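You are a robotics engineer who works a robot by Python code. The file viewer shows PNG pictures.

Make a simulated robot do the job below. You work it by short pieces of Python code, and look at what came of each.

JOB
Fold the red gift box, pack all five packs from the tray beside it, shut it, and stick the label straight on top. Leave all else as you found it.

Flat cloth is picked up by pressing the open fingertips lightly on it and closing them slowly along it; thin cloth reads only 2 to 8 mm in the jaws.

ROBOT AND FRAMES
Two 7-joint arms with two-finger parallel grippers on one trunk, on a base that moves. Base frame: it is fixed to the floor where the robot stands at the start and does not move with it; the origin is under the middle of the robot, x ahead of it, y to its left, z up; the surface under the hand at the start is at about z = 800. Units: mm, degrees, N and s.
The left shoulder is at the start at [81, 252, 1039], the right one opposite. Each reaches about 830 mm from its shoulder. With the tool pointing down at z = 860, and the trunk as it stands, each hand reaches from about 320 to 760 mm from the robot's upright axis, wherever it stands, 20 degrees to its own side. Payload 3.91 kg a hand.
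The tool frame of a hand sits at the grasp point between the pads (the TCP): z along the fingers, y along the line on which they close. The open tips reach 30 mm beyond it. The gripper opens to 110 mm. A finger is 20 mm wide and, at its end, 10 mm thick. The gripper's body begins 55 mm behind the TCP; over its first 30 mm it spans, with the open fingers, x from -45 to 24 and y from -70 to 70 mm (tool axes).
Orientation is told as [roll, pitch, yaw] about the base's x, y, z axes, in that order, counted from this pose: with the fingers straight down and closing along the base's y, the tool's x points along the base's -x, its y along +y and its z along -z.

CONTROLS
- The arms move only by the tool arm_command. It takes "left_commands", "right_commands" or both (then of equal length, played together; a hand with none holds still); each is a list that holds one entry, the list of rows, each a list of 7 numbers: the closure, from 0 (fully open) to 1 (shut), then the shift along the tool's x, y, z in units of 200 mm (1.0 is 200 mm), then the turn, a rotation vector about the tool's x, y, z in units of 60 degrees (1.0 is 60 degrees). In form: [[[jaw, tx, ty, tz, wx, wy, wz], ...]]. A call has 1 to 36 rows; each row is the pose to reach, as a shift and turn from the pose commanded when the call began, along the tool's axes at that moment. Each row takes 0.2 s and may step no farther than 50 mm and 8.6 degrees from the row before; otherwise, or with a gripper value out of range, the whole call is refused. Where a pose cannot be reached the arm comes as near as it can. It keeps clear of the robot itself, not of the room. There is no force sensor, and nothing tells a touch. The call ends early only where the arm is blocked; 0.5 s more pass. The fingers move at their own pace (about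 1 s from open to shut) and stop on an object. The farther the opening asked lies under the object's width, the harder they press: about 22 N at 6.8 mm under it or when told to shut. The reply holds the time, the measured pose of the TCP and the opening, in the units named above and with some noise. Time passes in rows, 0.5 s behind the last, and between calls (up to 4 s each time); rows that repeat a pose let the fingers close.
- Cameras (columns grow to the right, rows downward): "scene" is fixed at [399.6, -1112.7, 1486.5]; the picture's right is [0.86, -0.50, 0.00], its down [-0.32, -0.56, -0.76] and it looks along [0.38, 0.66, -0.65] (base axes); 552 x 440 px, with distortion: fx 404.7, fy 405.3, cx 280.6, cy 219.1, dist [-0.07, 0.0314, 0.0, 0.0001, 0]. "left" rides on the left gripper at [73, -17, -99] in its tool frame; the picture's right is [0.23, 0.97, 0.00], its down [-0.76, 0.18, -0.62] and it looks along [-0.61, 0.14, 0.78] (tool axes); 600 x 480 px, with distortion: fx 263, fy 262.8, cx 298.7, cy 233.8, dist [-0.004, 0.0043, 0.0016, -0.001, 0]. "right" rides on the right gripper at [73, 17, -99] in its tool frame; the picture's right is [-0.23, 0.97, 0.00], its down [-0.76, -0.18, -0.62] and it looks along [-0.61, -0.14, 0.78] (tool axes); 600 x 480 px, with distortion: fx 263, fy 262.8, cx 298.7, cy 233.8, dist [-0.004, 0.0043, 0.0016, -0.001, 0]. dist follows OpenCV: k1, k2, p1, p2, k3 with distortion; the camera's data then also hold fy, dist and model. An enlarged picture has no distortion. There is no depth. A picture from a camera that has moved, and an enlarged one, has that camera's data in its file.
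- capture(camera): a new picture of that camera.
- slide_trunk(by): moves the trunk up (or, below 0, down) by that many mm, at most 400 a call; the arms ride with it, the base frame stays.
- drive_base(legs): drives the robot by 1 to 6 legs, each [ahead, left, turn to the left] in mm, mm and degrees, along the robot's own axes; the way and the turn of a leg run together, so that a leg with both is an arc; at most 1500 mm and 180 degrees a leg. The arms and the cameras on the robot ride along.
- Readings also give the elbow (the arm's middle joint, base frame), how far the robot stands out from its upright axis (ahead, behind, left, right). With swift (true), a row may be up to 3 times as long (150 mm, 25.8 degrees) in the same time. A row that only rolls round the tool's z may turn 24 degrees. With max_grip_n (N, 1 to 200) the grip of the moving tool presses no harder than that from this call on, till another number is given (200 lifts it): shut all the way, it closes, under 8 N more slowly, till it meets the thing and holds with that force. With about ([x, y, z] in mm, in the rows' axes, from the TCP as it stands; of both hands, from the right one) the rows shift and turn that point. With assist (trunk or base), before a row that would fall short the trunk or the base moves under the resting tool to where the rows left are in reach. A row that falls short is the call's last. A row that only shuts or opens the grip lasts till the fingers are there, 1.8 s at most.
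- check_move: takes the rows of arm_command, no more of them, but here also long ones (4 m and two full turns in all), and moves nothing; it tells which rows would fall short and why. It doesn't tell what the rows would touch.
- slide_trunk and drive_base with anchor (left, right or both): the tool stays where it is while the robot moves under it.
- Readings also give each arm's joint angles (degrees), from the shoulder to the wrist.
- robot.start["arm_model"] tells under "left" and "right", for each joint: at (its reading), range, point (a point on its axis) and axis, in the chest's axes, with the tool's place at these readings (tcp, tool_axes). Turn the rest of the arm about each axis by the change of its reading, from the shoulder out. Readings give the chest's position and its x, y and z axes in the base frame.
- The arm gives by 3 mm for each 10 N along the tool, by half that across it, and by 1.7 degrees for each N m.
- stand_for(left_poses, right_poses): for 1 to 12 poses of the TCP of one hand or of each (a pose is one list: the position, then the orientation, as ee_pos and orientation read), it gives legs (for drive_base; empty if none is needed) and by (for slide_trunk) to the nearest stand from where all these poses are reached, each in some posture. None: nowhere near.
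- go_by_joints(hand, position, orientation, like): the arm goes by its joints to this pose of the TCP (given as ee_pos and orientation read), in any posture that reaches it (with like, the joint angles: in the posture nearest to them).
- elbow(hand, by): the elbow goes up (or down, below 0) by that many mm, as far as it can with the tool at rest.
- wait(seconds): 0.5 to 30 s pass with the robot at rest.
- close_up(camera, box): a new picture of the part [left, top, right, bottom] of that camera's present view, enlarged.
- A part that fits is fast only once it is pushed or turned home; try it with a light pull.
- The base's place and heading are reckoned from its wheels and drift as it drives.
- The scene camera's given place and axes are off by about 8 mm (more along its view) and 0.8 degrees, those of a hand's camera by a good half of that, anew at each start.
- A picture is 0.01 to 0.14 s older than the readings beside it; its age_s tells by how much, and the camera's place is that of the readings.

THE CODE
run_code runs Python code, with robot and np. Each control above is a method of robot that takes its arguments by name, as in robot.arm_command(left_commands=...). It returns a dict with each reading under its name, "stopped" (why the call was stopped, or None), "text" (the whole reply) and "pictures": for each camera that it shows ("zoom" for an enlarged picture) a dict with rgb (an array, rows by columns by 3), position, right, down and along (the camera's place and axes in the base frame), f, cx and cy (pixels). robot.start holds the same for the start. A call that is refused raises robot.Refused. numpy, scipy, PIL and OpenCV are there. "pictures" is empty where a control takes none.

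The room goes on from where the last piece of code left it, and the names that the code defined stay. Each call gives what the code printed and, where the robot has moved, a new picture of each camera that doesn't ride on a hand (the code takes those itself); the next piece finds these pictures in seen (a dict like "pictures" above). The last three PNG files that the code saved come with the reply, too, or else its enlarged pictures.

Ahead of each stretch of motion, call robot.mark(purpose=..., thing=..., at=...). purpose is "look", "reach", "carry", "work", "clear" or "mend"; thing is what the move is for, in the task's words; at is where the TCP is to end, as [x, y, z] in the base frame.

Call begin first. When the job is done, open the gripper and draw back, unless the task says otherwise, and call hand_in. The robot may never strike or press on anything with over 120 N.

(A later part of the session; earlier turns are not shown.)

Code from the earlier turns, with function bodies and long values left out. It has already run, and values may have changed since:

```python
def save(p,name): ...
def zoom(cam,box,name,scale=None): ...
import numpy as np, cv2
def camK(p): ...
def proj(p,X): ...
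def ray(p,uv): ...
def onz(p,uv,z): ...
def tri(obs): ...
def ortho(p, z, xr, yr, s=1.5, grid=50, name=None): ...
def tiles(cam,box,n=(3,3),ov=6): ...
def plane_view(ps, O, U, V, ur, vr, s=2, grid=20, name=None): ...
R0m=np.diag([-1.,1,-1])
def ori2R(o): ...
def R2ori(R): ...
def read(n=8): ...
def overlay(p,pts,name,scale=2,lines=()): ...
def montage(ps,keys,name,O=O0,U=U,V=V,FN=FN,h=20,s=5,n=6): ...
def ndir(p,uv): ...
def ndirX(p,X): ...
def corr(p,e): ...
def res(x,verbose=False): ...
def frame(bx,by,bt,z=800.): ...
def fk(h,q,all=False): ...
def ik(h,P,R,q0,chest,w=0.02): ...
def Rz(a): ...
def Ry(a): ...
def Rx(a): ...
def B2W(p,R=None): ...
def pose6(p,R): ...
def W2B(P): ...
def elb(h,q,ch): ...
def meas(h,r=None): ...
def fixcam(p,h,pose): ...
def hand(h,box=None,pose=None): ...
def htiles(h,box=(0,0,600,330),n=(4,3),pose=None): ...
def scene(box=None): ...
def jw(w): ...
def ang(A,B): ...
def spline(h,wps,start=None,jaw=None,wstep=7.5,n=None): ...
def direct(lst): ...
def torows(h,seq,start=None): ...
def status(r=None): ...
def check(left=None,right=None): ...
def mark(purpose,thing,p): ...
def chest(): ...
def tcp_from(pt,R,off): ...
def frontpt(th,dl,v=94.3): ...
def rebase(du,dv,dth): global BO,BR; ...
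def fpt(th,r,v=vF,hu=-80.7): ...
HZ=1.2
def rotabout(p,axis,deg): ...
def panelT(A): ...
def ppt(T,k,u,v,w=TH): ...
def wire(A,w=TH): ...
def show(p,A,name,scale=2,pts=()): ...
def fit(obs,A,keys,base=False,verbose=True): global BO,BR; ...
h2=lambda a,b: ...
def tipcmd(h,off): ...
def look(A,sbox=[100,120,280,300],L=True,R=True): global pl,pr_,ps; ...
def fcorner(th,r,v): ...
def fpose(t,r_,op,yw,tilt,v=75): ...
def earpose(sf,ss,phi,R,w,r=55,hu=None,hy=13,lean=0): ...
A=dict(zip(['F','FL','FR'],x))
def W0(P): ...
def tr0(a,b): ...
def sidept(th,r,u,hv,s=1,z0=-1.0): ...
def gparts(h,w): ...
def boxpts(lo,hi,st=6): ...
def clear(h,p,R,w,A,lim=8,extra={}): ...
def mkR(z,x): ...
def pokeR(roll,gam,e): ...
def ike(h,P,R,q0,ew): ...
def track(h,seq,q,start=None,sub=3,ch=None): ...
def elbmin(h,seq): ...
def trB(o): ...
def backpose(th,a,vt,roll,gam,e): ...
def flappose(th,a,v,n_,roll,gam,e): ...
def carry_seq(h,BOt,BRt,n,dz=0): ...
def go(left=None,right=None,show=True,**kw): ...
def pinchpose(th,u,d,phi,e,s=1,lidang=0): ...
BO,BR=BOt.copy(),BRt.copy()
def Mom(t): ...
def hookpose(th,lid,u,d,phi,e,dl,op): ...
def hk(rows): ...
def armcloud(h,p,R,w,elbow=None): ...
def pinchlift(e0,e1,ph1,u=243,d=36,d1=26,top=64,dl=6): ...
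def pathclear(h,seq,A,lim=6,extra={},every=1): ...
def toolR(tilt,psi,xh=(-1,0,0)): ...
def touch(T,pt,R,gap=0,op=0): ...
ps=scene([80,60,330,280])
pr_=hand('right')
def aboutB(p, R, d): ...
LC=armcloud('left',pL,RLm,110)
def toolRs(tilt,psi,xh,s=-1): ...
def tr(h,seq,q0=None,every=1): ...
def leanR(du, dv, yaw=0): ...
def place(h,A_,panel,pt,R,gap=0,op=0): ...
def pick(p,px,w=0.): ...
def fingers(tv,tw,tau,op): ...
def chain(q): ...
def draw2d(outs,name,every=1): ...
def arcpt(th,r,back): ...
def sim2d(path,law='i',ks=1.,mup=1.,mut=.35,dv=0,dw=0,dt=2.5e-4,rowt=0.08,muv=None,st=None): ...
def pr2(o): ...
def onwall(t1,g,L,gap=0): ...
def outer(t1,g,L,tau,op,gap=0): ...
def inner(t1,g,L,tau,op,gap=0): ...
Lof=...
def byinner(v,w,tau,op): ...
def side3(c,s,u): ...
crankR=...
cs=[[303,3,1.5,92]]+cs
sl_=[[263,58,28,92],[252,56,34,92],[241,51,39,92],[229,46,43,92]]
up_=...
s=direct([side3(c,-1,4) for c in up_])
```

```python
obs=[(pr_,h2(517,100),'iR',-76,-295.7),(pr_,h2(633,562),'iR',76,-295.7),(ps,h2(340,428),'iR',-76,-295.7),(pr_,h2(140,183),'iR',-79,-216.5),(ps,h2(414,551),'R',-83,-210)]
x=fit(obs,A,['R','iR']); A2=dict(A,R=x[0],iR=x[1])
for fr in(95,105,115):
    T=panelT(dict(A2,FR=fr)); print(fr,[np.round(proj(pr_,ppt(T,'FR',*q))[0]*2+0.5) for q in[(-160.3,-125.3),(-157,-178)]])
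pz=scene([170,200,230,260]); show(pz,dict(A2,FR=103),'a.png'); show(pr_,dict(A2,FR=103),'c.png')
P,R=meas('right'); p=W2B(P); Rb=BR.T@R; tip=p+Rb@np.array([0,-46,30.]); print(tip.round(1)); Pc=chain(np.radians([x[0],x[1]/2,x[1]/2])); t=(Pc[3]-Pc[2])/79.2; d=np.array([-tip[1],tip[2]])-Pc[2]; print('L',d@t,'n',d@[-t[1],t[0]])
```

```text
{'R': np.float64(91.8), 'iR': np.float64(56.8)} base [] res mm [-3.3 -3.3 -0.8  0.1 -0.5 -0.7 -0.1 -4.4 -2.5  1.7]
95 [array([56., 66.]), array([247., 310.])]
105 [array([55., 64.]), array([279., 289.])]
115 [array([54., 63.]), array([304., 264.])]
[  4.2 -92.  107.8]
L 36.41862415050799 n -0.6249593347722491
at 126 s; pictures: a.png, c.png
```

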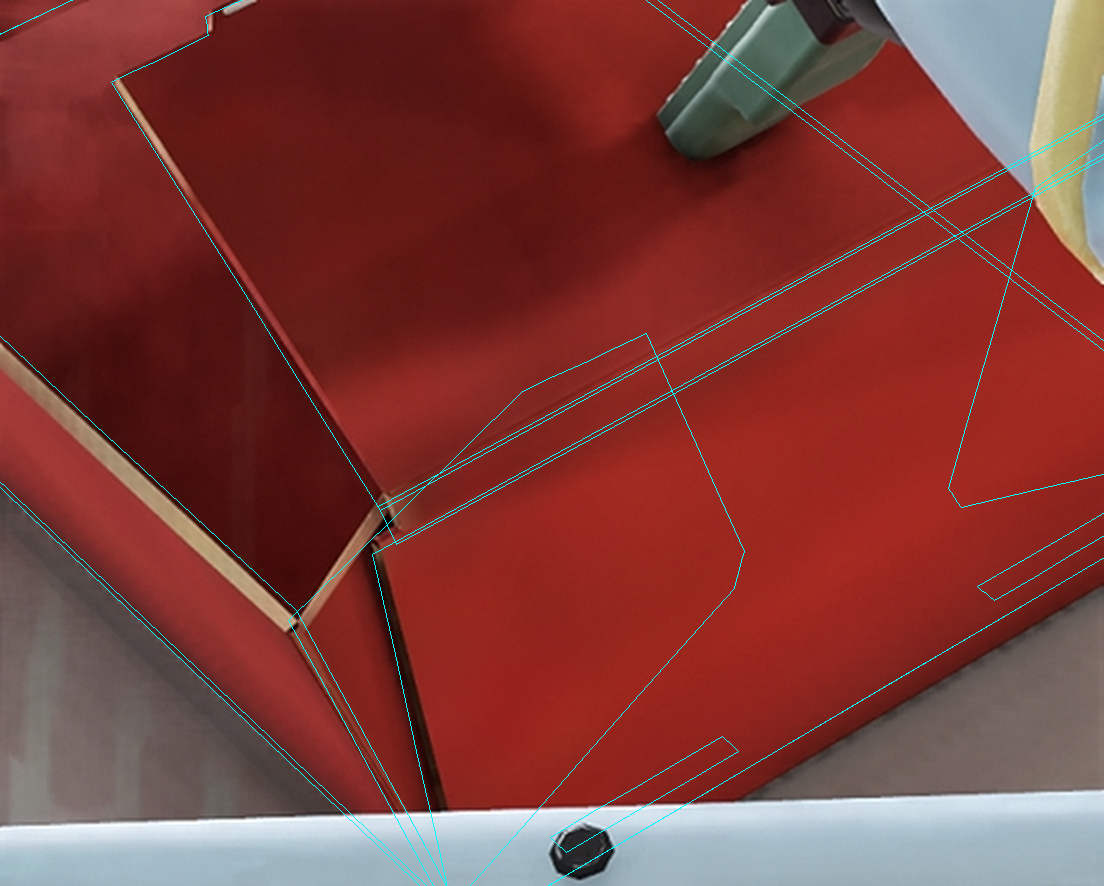

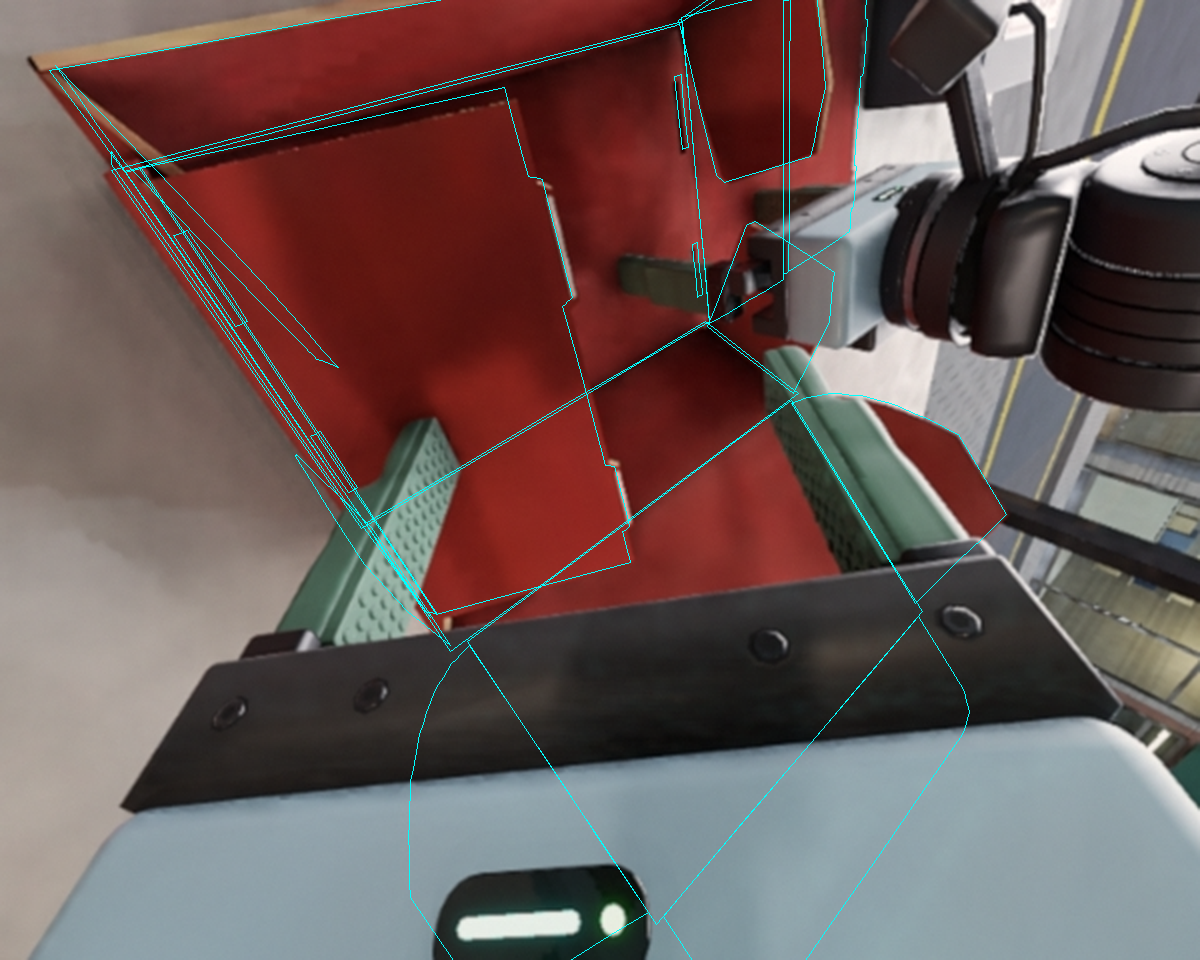

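```python
def vdie(t1,g,L,h,gap=0.):
    """inner tip on the inner wall, outer tip h below the fold and gap outside the outer wall"""
    X=onwall(t1,g,L); t=np.radians(t1); Y=np.array([128.5,1.2])+(81.5-h)*np.array([np.cos(t),np.sin(t)])+(1.2+gap)*np.array([np.sin(t),-np.cos(t)])
    d=X-Y; return list(Y)+[np.degrees(np.arctan2(d[1],-d[0])),np.linalg.norm(d)]
swap=[[89.3,106.2,38.5,68],[89.3,106.2,38,44],[89.3,106.2,36,20],inner(90.5,60,53,28,16),inner(90,65,53,20,18),inner(90,67,53,16,36),inner(90,68,53,16,56),inner(90,71,53,16,76),
      vdie(90,82,53,8,16),vdie(90,95,53,15,6),vdie(90,108,54,24,1),vdie(90,121,55,33,0),vdie(90,134,57,43,0)]
print(np.round(swap,1))
for kw in [dict(mup=1.8,law='m'),dict(mup=1.8),dict(mup=1.8,ks=.4,law='m',mut=.25)]:
    o=sim2d(cs+sl_+up_+swap,rowt=.05,**kw); o2=o[-len(swap)-1:]
    print([(int(a[0][0]),int(a[0][1]+a[0][2]),''.join(sorted({'OIP'[k[1]] for k in a[3]}))) for a in o2],round(max(a[2] for a in o2)))
draw2d(o2,'a.png')
```

```text
[[ 89.3 106.2  38.5  68. ]
 [ 89.3 106.2  38.   44. ]
 [ 89.3 106.2  36.   20. ]
 [ 93.1 107.9  28.   16. ]
 [ 94.4 105.5  20.   18. ]
 [111.2 100.   16.   36. ]
 [130.   93.6  16.   56. ]
 [148.1  85.4  16.   76. ]
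 [145.7  74.7  16.2  76.8]
 [135.7  67.7  13.8  66.8]
 [130.7  58.7  11.7  60.4]
 [129.7  49.7   9.3  55.3]
 [129.7  39.7   7.9  49.5]]
[(86, 71, 'O'), (86, 71, 'O'), (86, 71, 'O'), (86, 71, 'O'), (84, 68, 'O'), (83, 73, 'I'), (83, 75, 'I'), (83, 76, 'I'), (83, 78, 'I'), (83, 87, 'I'), (83, 97, 'IO'), (87, 103, 'IO'), (86, 113, 'IO'), (86, 127, 'IO')] 24
[(86, 71, 'O'), (86, 71, 'O'), (86, 71, 'O'), (86, 71, 'O'), (84, 68, 'O'), (83, 73, 'I'), (83, 75, 'I'), (83, 76, 'I'), (83, 78, 'I'), (83, 87, 'I'), (83, 97, 'IO'), (86, 105, 'IO'), (86, 113, 'IO'), (86, 127, 'IO')] 23
[(88, 70, 'O'), (88, 70, 'O'), (88, 70, 'O'), (88, 69, 'O'), (86, 66, 'O'), (85, 71, 'I'), (85, 73, 'I'), (85, 74, 'I'), (85, 76, 'I'), (85, 85, 'I'), (85, 97, 'I'), (88, 106, 'IO'), (88, 117, 'IO'), (90, 132, 'I')] 11
at 126 s; pictures: a.png
```

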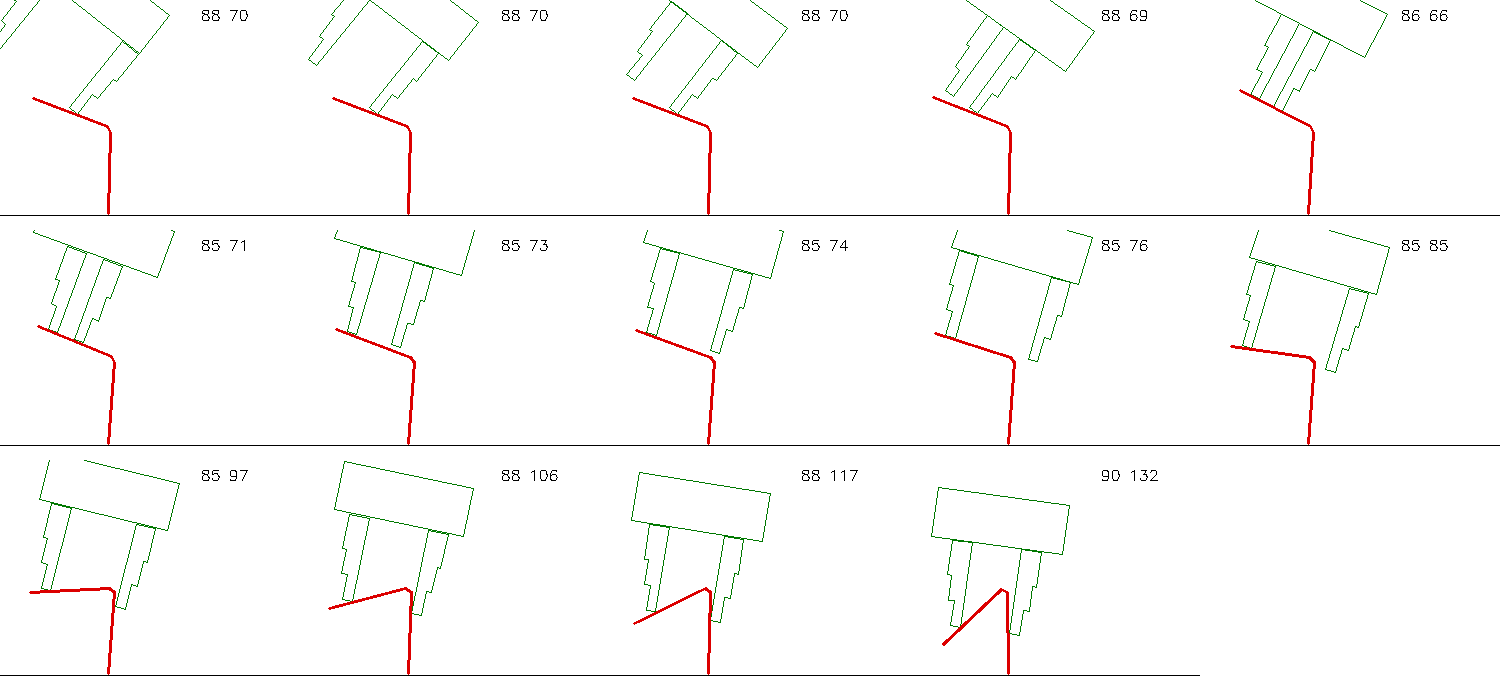

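```python
swap=[[89.3,106.2,38.5,74],[89.3,106.2,38,55],[89.3,106.2,37,36],[89.3,106.2,35,17],inner(90.5,61,51,27.5,14),inner(90.5,66,51,20,14),inner(90.5,68,51,15,30),inner(90.5,69,51,14,47),inner(90.5,70,51,14,64),inner(90.5,74,51,15,79),
      vdie(90.5,85,51,9,18),vdie(90.5,97,51,16,8),vdie(90.5,107,52,23,3)]
s=direct([side3(c,-1,3) for c in swap]); elbmin('right',s)
mark('work','red gift box',W2B(s[-1][0]))
r=go(right=s)
A.update(R=88,iR=108,FR=105)
look(A,sbox=[100,100,350,320],L=False,R=True)
```

```text
elbow min w 231.0 end [ -72. -445.  257.] q min [119.  39. -85. 121.  96. -84.  73.] max [128.  49. -74. 124. 105. -65.  81.]
["right joints allow a turn about the tool's z of: [90.0, -250.0]"]
left at [ 23.9 124.   33.2] err [-1.1  0.  14.2] rot [-0.1 -0.7 -0.1] w 109.4 q [ 138.   35. -110.  119.  -86.   74.  -97.] elb [-42. 414. 303.]
right at [   2.9 -102.1  116. ] err [-0.1  6.4 20.7] rot [ 4.6 -1.   0.4] w 66.5 q [127.  41. -83. 122.  99. -80.  80.] elb [ -75. -453.  256.]
t 129.9 stopped None chest [254.7, -382.8, 1051.3]
at 131 s; pictures: scene, a.png, c.png
```

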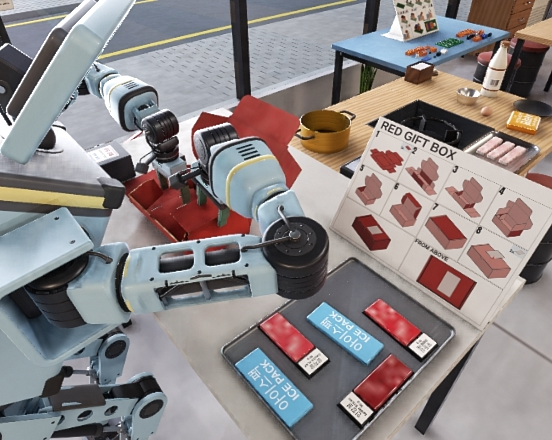

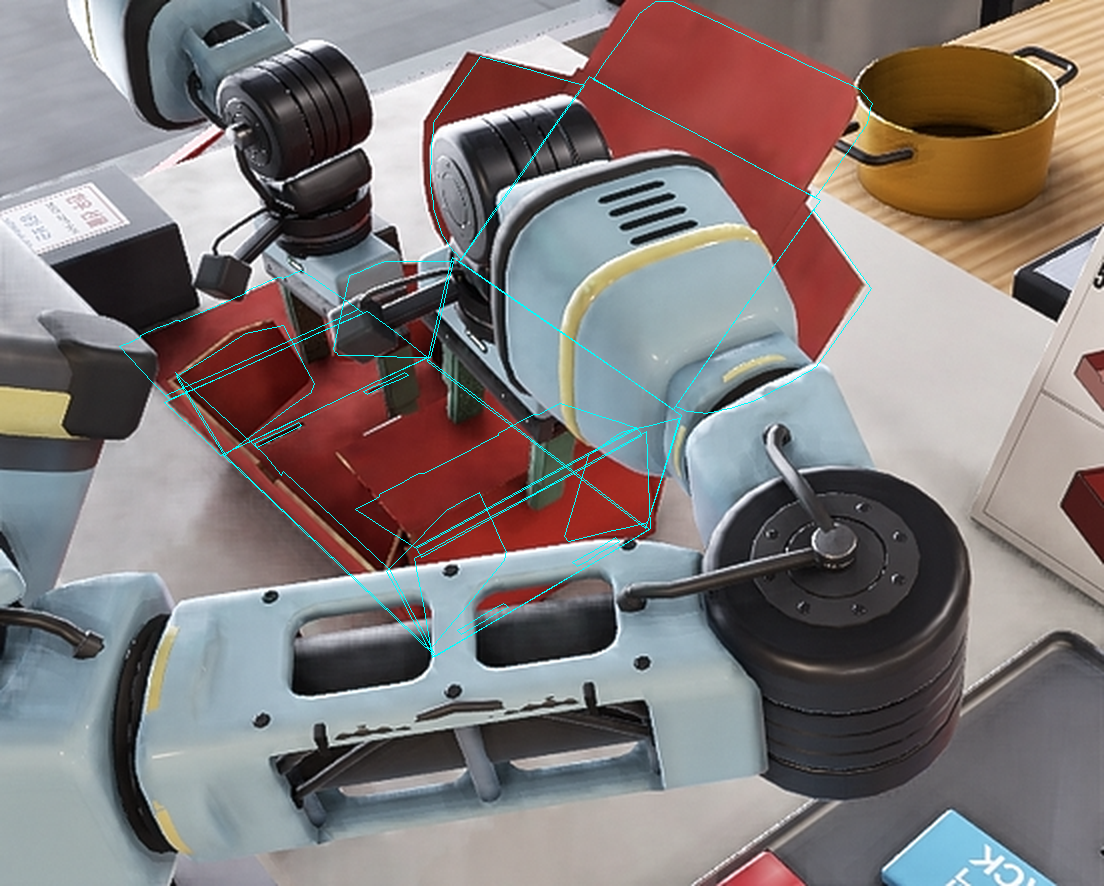

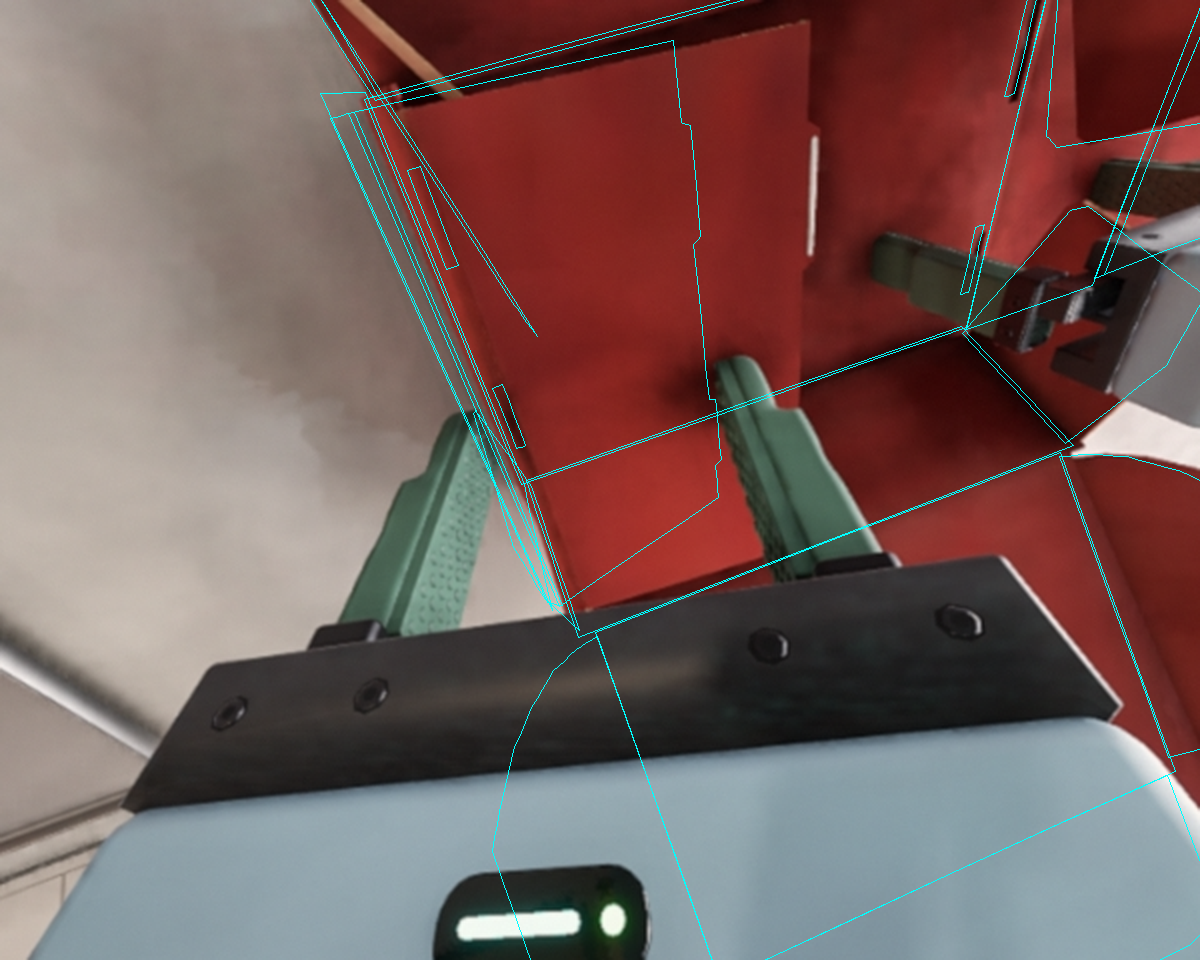

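```python
ps=scene([130,160,270,270]); show(ps,None,'a.png')
pl=hand('left'); show(pl,None,'b.png')
pz=hand('right',[100,0,420,256]); show(pz,None,'c.png')
```

```text
at 131 s; pictures: a.png, b.png, c.png
```

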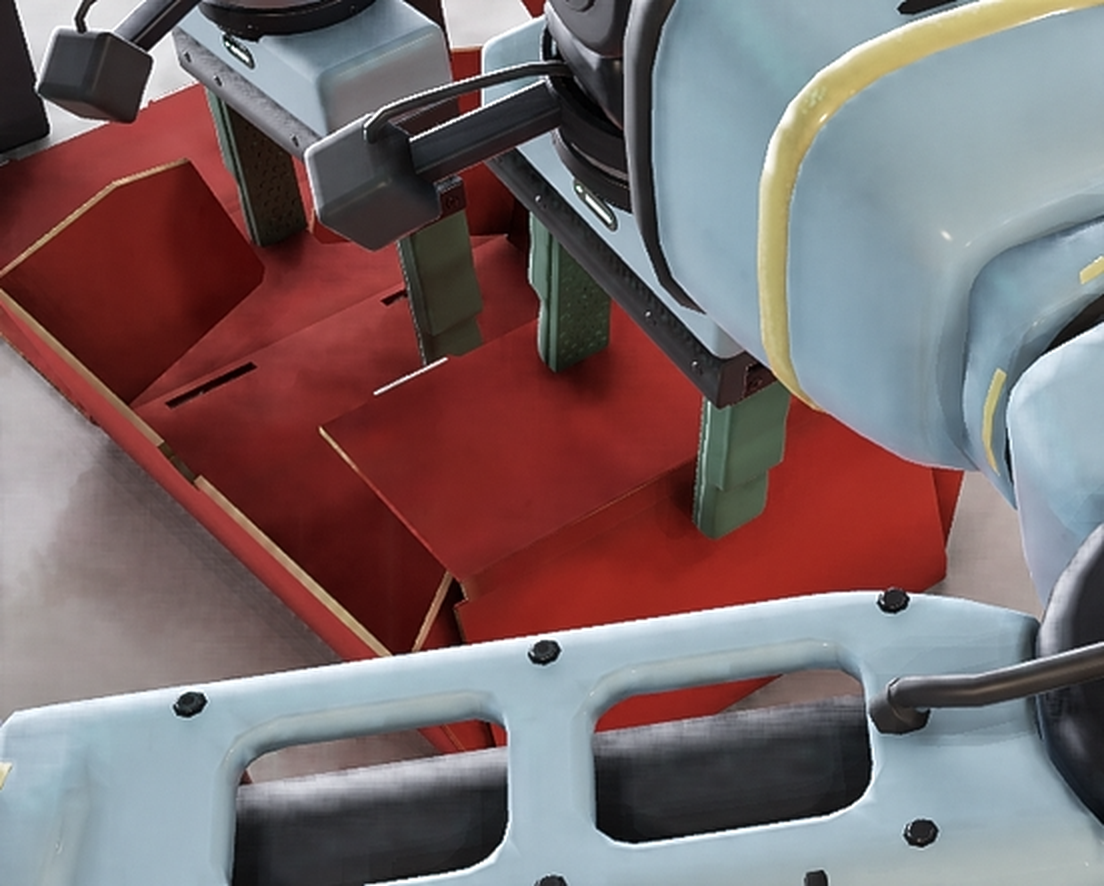

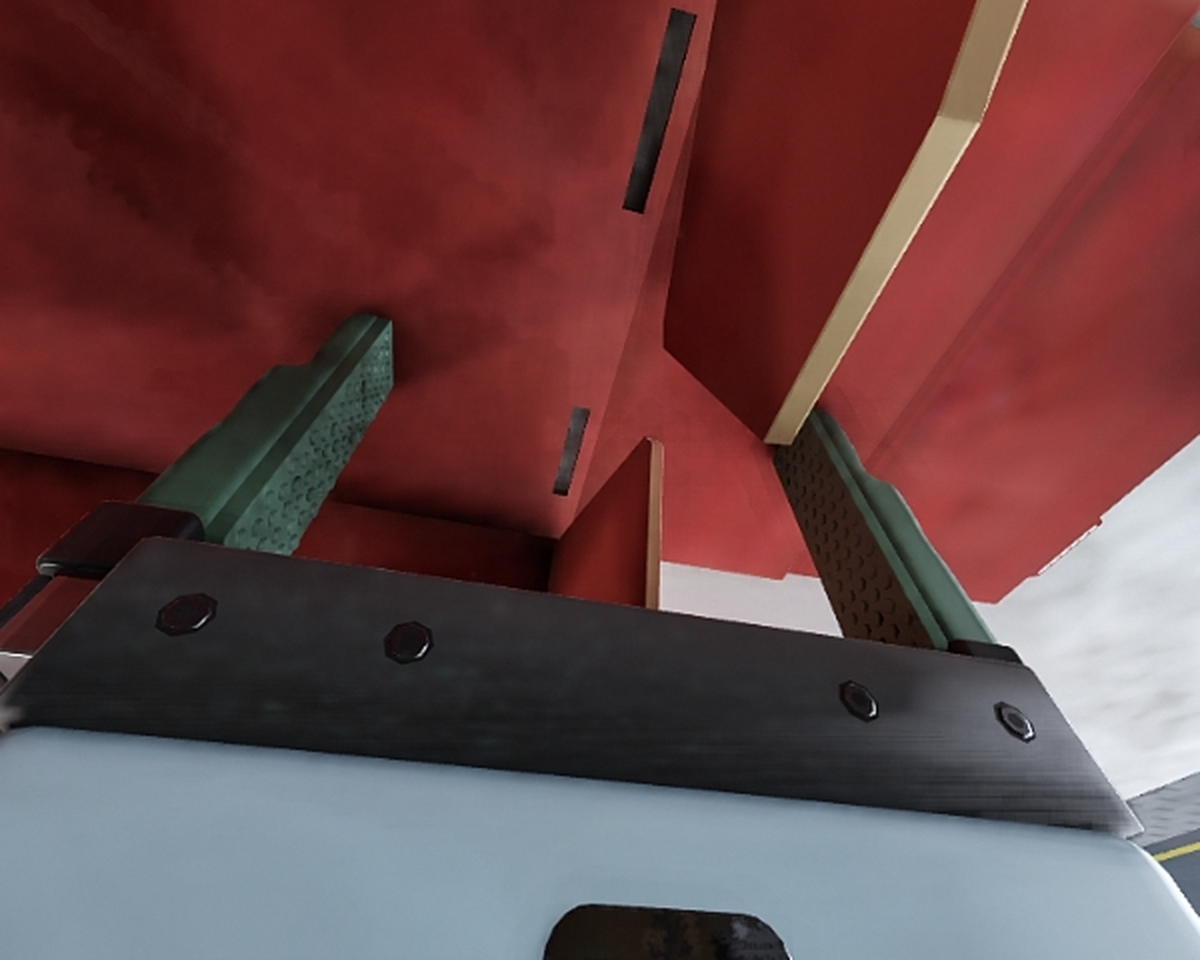

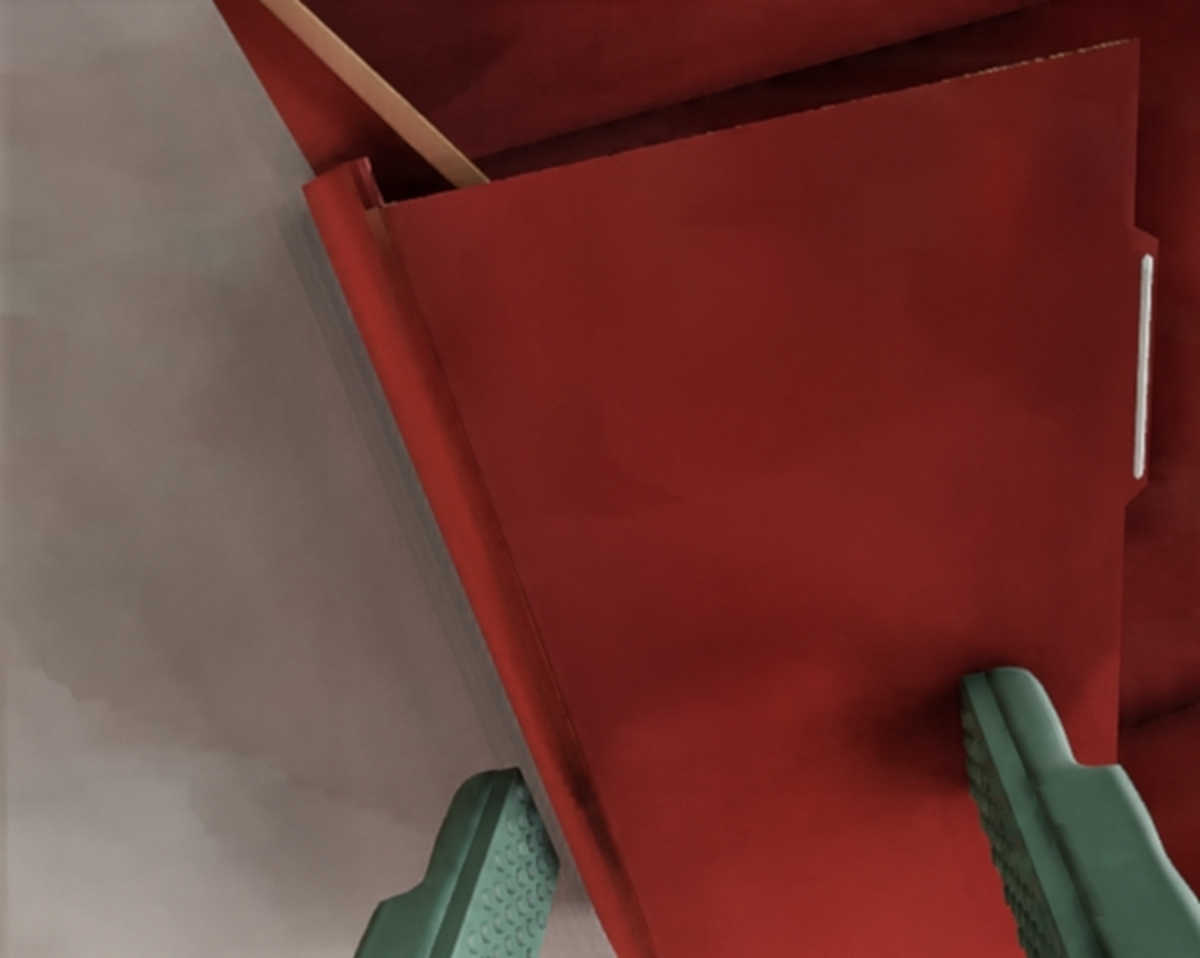

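```python
obs=[(ps,h2(163,445),'F',-162.6,10.5),(ps,h2(198,480),'F',-162.6,-10.5),(ps,h2(187,160),'FL',-144.8,202.7),(ps,h2(320,428),'iR',-76,-295.7),(ps,h2(457,605),'R',-83,-210),(pz,h2(1138,40),'iR',-76,-295.7),(pz,h2(366,160),'R',-83,-210),(pl,h2(652,440),'BL',87,201)]
x=fit(obs,dict(A,F=70,R=95,iR=80),['F','FL','R','iR','B']); A.update(F=x[0],FL=x[1],R=x[2],iR=x[3],B=x[4])
for fr in(105,112,120):
    T=panelT(dict(A,FR=fr)); a,b=[proj(pz,ppt(T,'FR',*q))[0]*2+0.5 for q in[(-160,-130),(-157,-178)]]; print(fr,a.round(),b.round(),'col at row 0,185:',[round(a[0]+(b[0]-a[0])*(y-a[1])/(b[1]-a[1])) for y in(0,185)],'seen 285,472')
def eartop(B,phi):
    T=panelT(dict(B=B,BR=phi))['BR']; pts=[(160.3,-125.3),(157,-178),(144.8,-202.7)]; X=np.array([(T@[a,b,HZ,1])[:3] for a,b in pts])
    Y=np.vstack([X[0]+(X[1]-X[0])*t for t in np.linspace(0,1,60)]+[X[1]+(X[2]-X[1])*t for t in np.linspace(0,1,30)]); Y=Y[Y[:,0]<=79]
    return Y[0].round(1),X[1].round(1),X[2].round(1)
for B in(65,72,78,84,88):
    for phi in(88,100,115): print(B,phi,*eartop(B,phi))
```

```text
{'F': np.float64(73.1), 'FL': np.float64(85.0), 'R': np.float64(96.7), 'iR': np.float64(76.1), 'B': np.float64(68.2)} base [] res mm [-1.4 -1.7 -1.4 -2.5 -0.5  0.8 -3.4  0.2 -2.7  1.3 -1.1 -3.9 -2.9 -2.3 -0.2 -0. ]
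105 [212. -60.] [513. 416.] col at row 0,185: [250, 367] seen 285,472
112 [216. -65.] [556. 381.] col at row 0,185: [265, 406] seen 285,472
120 [219. -72.] [599. 334.] col at row 0,185: [286, 460] seen 285,472
65 88 [  79.  -126.6   86.7] [  65.7 -127.1   91.9] [  38.1 -128.    91.3]
65 100 [  78.7 -118.5   86.7] [  66.4 -116.1   91.6] [  39.2 -111.9   90.8]
65 115 [  78.5 -107.2   86.6] [  70.1 -103.    89.8] [ 44.7 -92.6  88.2]
72 88 [  79.  -126.3   83. ] [  54.7 -127.1   89.3] [  27.5 -128.    85.3]
72 100 [  78.5 -120.3   83.1] [  55.5 -116.1   89. ] [  28.6 -111.9   85. ]
72 115 [  78.3 -112.1   83. ] [  59.4 -103.    87.8] [ 34.3 -92.6  83.1]
78 88 [  78.4 -126.    81.2] [  45.7 -127.1   86. ] [  19.  -128.    79.2]
78 100 [  78.7 -121.9   81.1] [  46.4 -116.1   85.8] [  20.1 -111.9   79. ]
78 115 [  78.6 -116.2   81. ] [  50.5 -103.    85. ] [ 26.  -92.6  77.7]
84 88 [  78.1 -125.7   80.1] [  37.  -127.1   81.8] [  11.2 -128.    72.2]
84 100 [  78.3 -123.3   80. ] [  37.8 -116.1   81.7] [  12.3 -111.9   72.1]
84 115 [  78.4 -120.    80. ] [  41.9 -103.    81.3] [ 18.4 -92.6  71.5]
88 88 [  78.9 -125.5   79.8] [  31.5 -127.1   78.5] [   6.4 -128.    67.2]
88 100 [  79.  -124.4   79.8] [  32.3 -116.1   78.5] [   7.5 -111.9   67.1]
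88 115 [  78.6 -122.7   79.8] [  36.4 -103.    78.3] [ 13.6 -92.6  66.9]
at 131 s; pictures: none, as the robot has not moved
```

```python
bk=[vdie(92,92,53,14,10),inner(93,76,55,18,76),inner(88,62,55,20,82),inner(78,56,55,21,82),inner(66,50,55,22,82),inner(54,43,55,23,82),inner(43,36,55,24,82),inner(36,28,58,24,82,4)]
print(np.round(bk,1))
s=direct([side3(c,-1,3) for c in bk]); elbmin('right',s)
mark('mend','red gift box',W2B(s[-1][0]))
r=go(right=s)
A.update(R=46,iR=38,FR=105,BR=100)
look(A,sbox=[110,130,310,300],L=False,R=True)
```

```text
[[137.3  69.   12.5  71.2]
 [138.5  75.7  18.   76. ]
 [158.2  88.8  20.   82. ]
 [182.9  98.2  21.   82. ]
 [214.5 101.4  22.   82. ]
 [248.   96.1  23.   82. ]
 [277.8  82.9  24.   82. ]
 [303.6  70.6  24.   82. ]]
elbow min w 241.0 end [-222. -561.  241.] q min [120.  40. -85. 122.  99. -83.  48.] max [127.  72. -77. 124. 110. -79.  81.]
["right joints allow a turn about the tool's z of: [120.0, -220.0]"]
left at [ 24.2 123.9  33.1] err [-0.8 -0.1 14.1] rot [-0.  -0.3 -0.1] w 109.4 q [ 138.   35. -110.  119.  -85.   74.  -97.] elb [-42. 414. 306.]
right at [   3.6 -279.9  114.8] err [ 0.6 -1.5  0.1] rot [-0.2 -0.5  0.2] w 81.6 q [121.  72. -79. 122. 110. -80.  48.] elb [-219. -566.  241.]
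t 133.0 stopped None chest [256.6, -384.2, 1052.0]
at 133 s; pictures: scene, a.png, c.png
```

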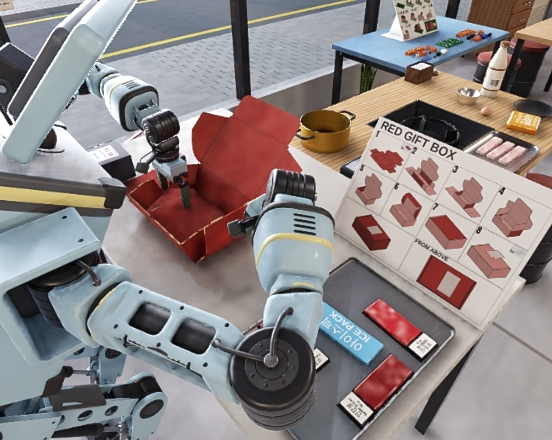

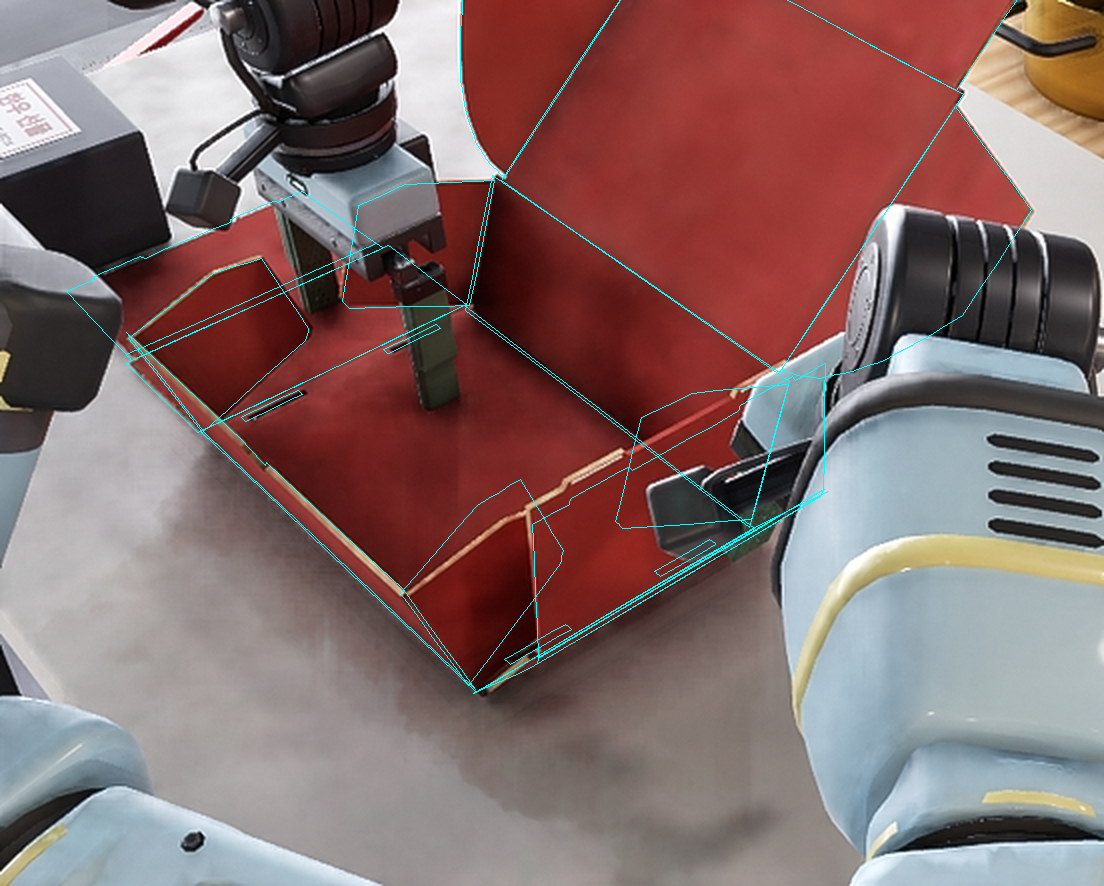

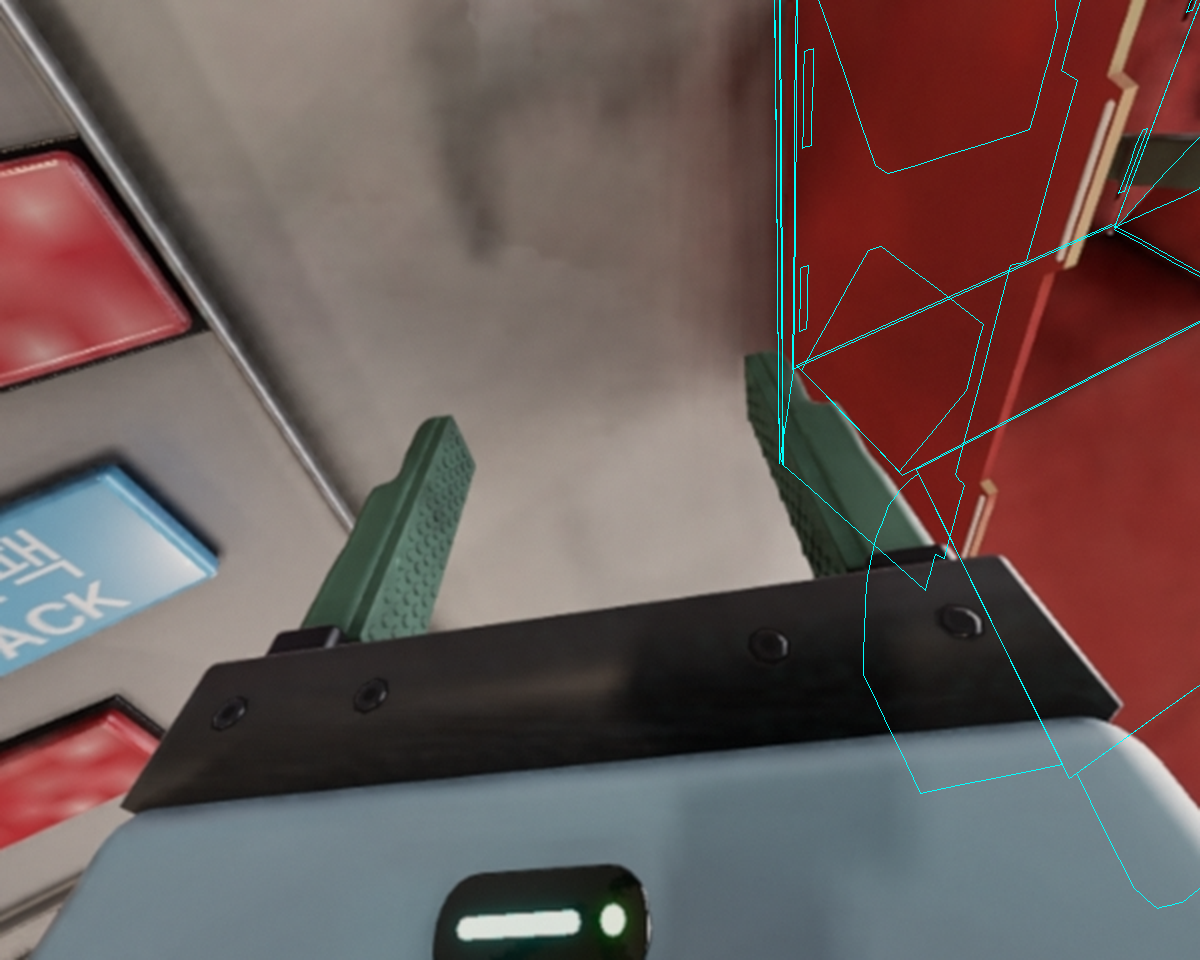

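```python
x=fit([(ps,h2(527,512),'iR',-76,-295.7),(ps,h2(540,658),'iR',-79,-216.5),(pr_,h2(1070,265),'iR',-27.5,-295.7),(ps,h2(405,594),'F',-162.6,-125.6),(ps,h2(262,258),'FL',-144.8,202.7),(ps,h2(505,520),'FR',-157,-178)],dict(A,FR=90),['R','iR','F','FL','FR'])
A.update(R=x[0],iR=x[1],F=x[2],FL=x[3],FR=x[4],BR=84,BL=80,B=67)
def aboutF(p,R,d):
    Q=Ry(d); c=np.array([-81.5,0,HZ]); return c+Q@(np.array(p,float)-c),Q@R
pF,RF=np.array([-25,125.0,68.]),leanR(10,0)
arcF=[aboutF(pF,RF,-d) for d in(91.5-A['F'],12,6,0)]
pB=np.array([22,124.8,34.]); arcB=[aboutB(pB,R0m,-d) for d in(23.5,17,11,5.5,0)]
jl=jw(0.6)
s1=spline('left',[([22,126,48],R0m,jw(100),16),(arcF[0][0]+[6,4,0],arcF[0][1],jw(46),26)])
s1+=direct([(arcF[0][0]+[0,2,0],arcF[0][1],jw(24)),(arcF[0][0],arcF[0][1],jl),(arcF[0][0],arcF[0][1],jl)]+[(p,R,jl) for p,R in arcF[1:]]+[(pF,RF,jl),(pF+[0,1,1],RF,jw(22))])
s2=spline('left',[(pF+[8,5,3],leanR(13,0),jw(46),24),(arcB[0][0]+[0,6,0],arcB[0][1],jw(46),22)],start=s1[-1][:2],jaw=jw(22))
s2+=direct([(arcB[0][0]+[0,3,0],arcB[0][1],jw(24)),(arcB[0][0],arcB[0][1],1.),(arcB[0][0],arcB[0][1],1.)]+[(p,R,1.) for p,R in arcB[1:]]+[(pB-[0,0,6],R0m,1.),(pB-[0,0,11],R0m,1.)])
print(len(s1),len(s2)); print(pathclear('left',s1[1:6],A,6)); print(clear('left',pF,RF,3,dict(A,F=91.5,FL=90),8)); print(pathclear('left',s2[:4],dict(A,F=84),6)); print(clear('left',pB,R0m,3,dict(A,F=84,B=90,BL=90),12))
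elbmin('left',s1+s2)
```

```text
{'R': np.float64(48.1), 'iR': np.float64(40.4), 'F': np.float64(73.2), 'FL': np.float64(85.2), 'FR': np.float64(85.9)} base [] res mm [-3.1 -1.2 -2.3 -2.7 -4.  -3.3 -0.6 -1.9 -0.2  0.3 -0.5  0.5]
13 13
{}
{'tip/FL': -0.0, 'fing/FL': -0.0}
{'block/fL': (2.6, 3)}
{'tip/table': 4.0, 'tip/base': 1.6, 'tip/BL': -0.2, 'tip/L': 1.6, 'fing/BL': -0.2, 'clamp/BL': -0.2, 'body/BL': 10.0, 'block/BL': 11.7, 'block/fL': 4.1, 'wrist/fL': 10.0}
elbow min w 291.0 end [-42. 412. 305.] q min [ 135.   31. -113.   99.  -88.   72. -116.] max [ 147.   38. -107.  139.  -60.   88.  -79.]
at 133 s; pictures: none, as the robot has not moved
```

```python
pB=np.array([19,124.8,34.]); arcB=[aboutB(pB,R0m,-d) for d in(23.5,17,11,5.5,0)]
mark('mend','red gift box',pF)
r=go(left=s1,show=False)
s2=spline('left',[(pF+[8,5,3],leanR(13,0),jw(46),24),(arcB[0][0]+[0,6,0],arcB[0][1],jw(46),22)])
s2+=direct([(arcB[0][0]+[0,3,0],arcB[0][1],jw(24)),(arcB[0][0],arcB[0][1],1.),(arcB[0][0],arcB[0][1],1.)]+[(p,R,1.) for p,R in arcB[1:]]+[(pB-[0,0,6],R0m,1.),(pB-[0,0,11],R0m,1.)])
mark('mend','red gift box',pB)
r=go(left=s2)
A.update(F=84,B=89,BL=90)
look(A,sbox=[110,130,310,300],L=True,R=False)
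```

```text
["left joints allow a turn about the tool's z of: [70.0, -280.0]"]
["left joints allow a turn about the tool's z of: [70.0, -270.0]"]
left at [ 17.8 127.2  32.6] err [-1.2  2.4  9.6] rot [-0.2 -0.9 -0.1] w 2.3 q [ 139.   36. -112.  121.  -86.   73.  -96.] elb [-45. 417. 309.]
right at [   4.2 -279.2  115.2] err [ 1.2 -0.8  0.5] rot [ 0.1 -0.3  0.3] w 81.6 q [121.  72. -79. 122. 110. -80.  48.] elb [-221. -563.  243.]
t 139.6 stopped None chest [257.1, -384.2, 1052.3]
at 140 s; pictures: scene, a.png, b.png
```

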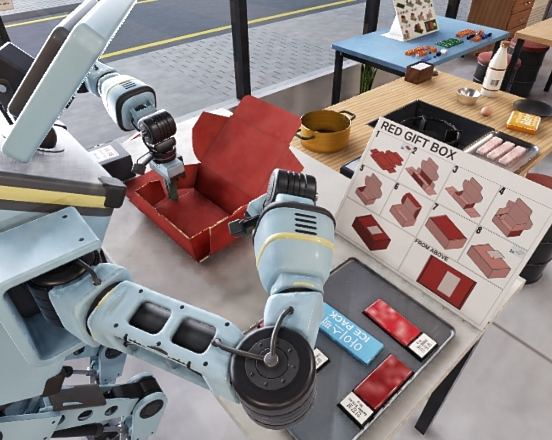

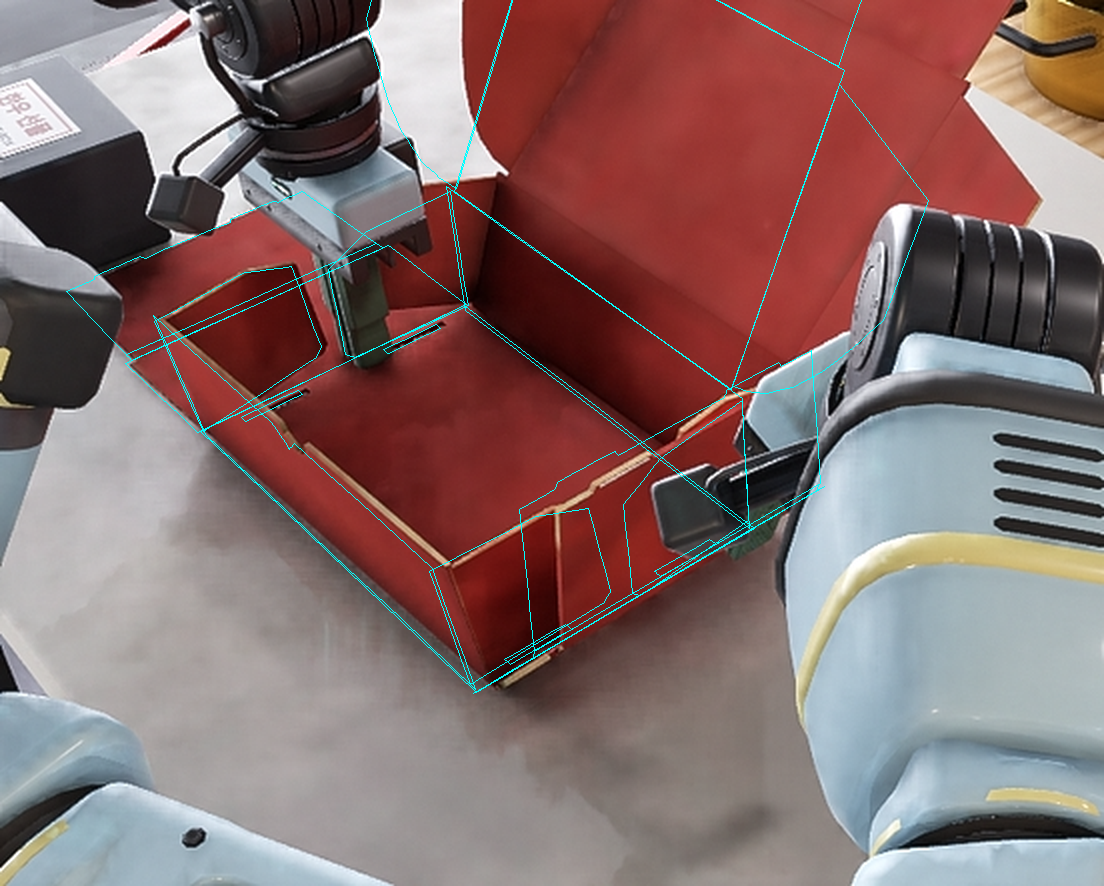

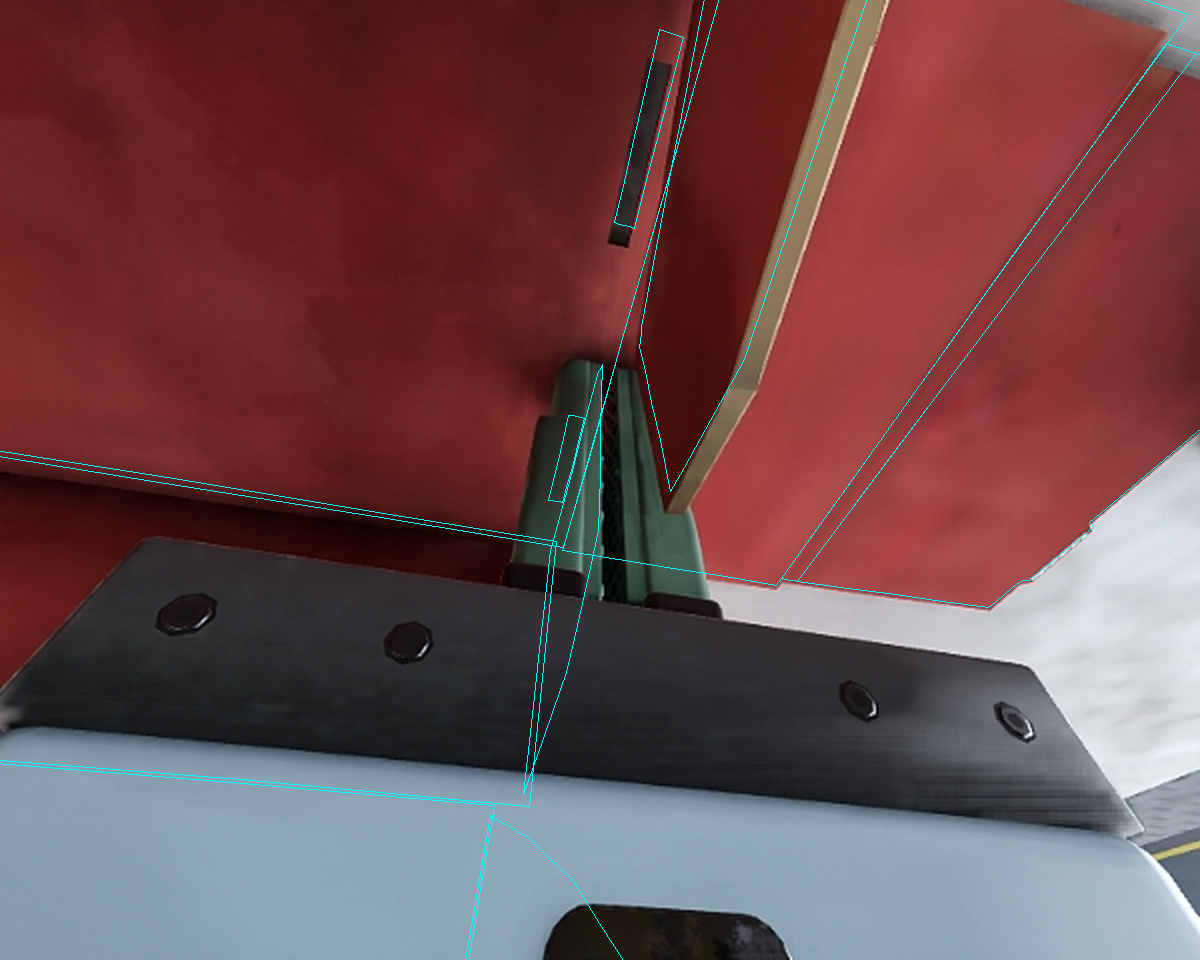

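```python
obs=[(ps,h2(1040,200),'fR',290.6,-189),(ps,h2(968,83),'lid',323,-117.6),(ps,h2(497,175),'B',163,125.6),(ps,h2(466,305),'base',81.5,125.6),(ps,h2(450,566),'F',-162.6,-125.6),(ps,h2(157,318),'F',-162.6,125.6),(ps,h2(497,686),'R',-83,-128.5),(ps,h2(556,509),'iR',-76,-295.7),(ps,h2(562,648),'iR',-79,-216.5),
     (pl,h2(990,608),'iL',76,295.7),(pl,h2(1163,32),'L',-83,210),(pl,h2(618,245),'base',-26.3,121.9),(pl,h2(659,62),'base',-60.2,121.9)]
x=fit(obs,dict(A,B=68),['F','B','lid','R','iR'],base=True)
A.update(F=x[0],B=x[1],lid=x[2],R=x[3],iR=x[4]); rebase(*x[5:]); status(); show(ps,A,'a.png'); show(pl,A,'b.png')
```

```text
{'F': np.float64(81.5), 'B': np.float64(68.8), 'lid': np.float64(-27.8), 'R': np.float64(46.3), 'iR': np.float64(39.4)} base [ 7.   -0.34  1.25] res mm [ 0.2 -1.1  0.4  0.1 -0.7 -2.2  3.6 -0.5 -0.8 -0.4  0.4 -0.1 -1.4 -0.2 -0.3  0.3  0.3 -0.3  0.4  0.6  0.5 -0.9 -0.6 -0.2 -0.7 -0.4]
left at [ 13.6 127.3  32.6] err [-1.1  2.4  9.6] rot [-0.2 -0.9 -0.1] w 2.3 q [ 139.   36. -112.  121.  -86.   73.  -96.] elb [-43. 418. 309.]
right at [  -8.9 -278.7  115.2] err [ 1.2 -0.8  0.5] rot [ 0.1 -0.3  0.3] w 81.6 q [121.  72. -79. 122. 110. -80.  48.] elb [-240. -557.  243.]
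t 139.6 stopped None chest [257.1, -384.2, 1052.3]
at 140 s; pictures: a.png, b.png
```

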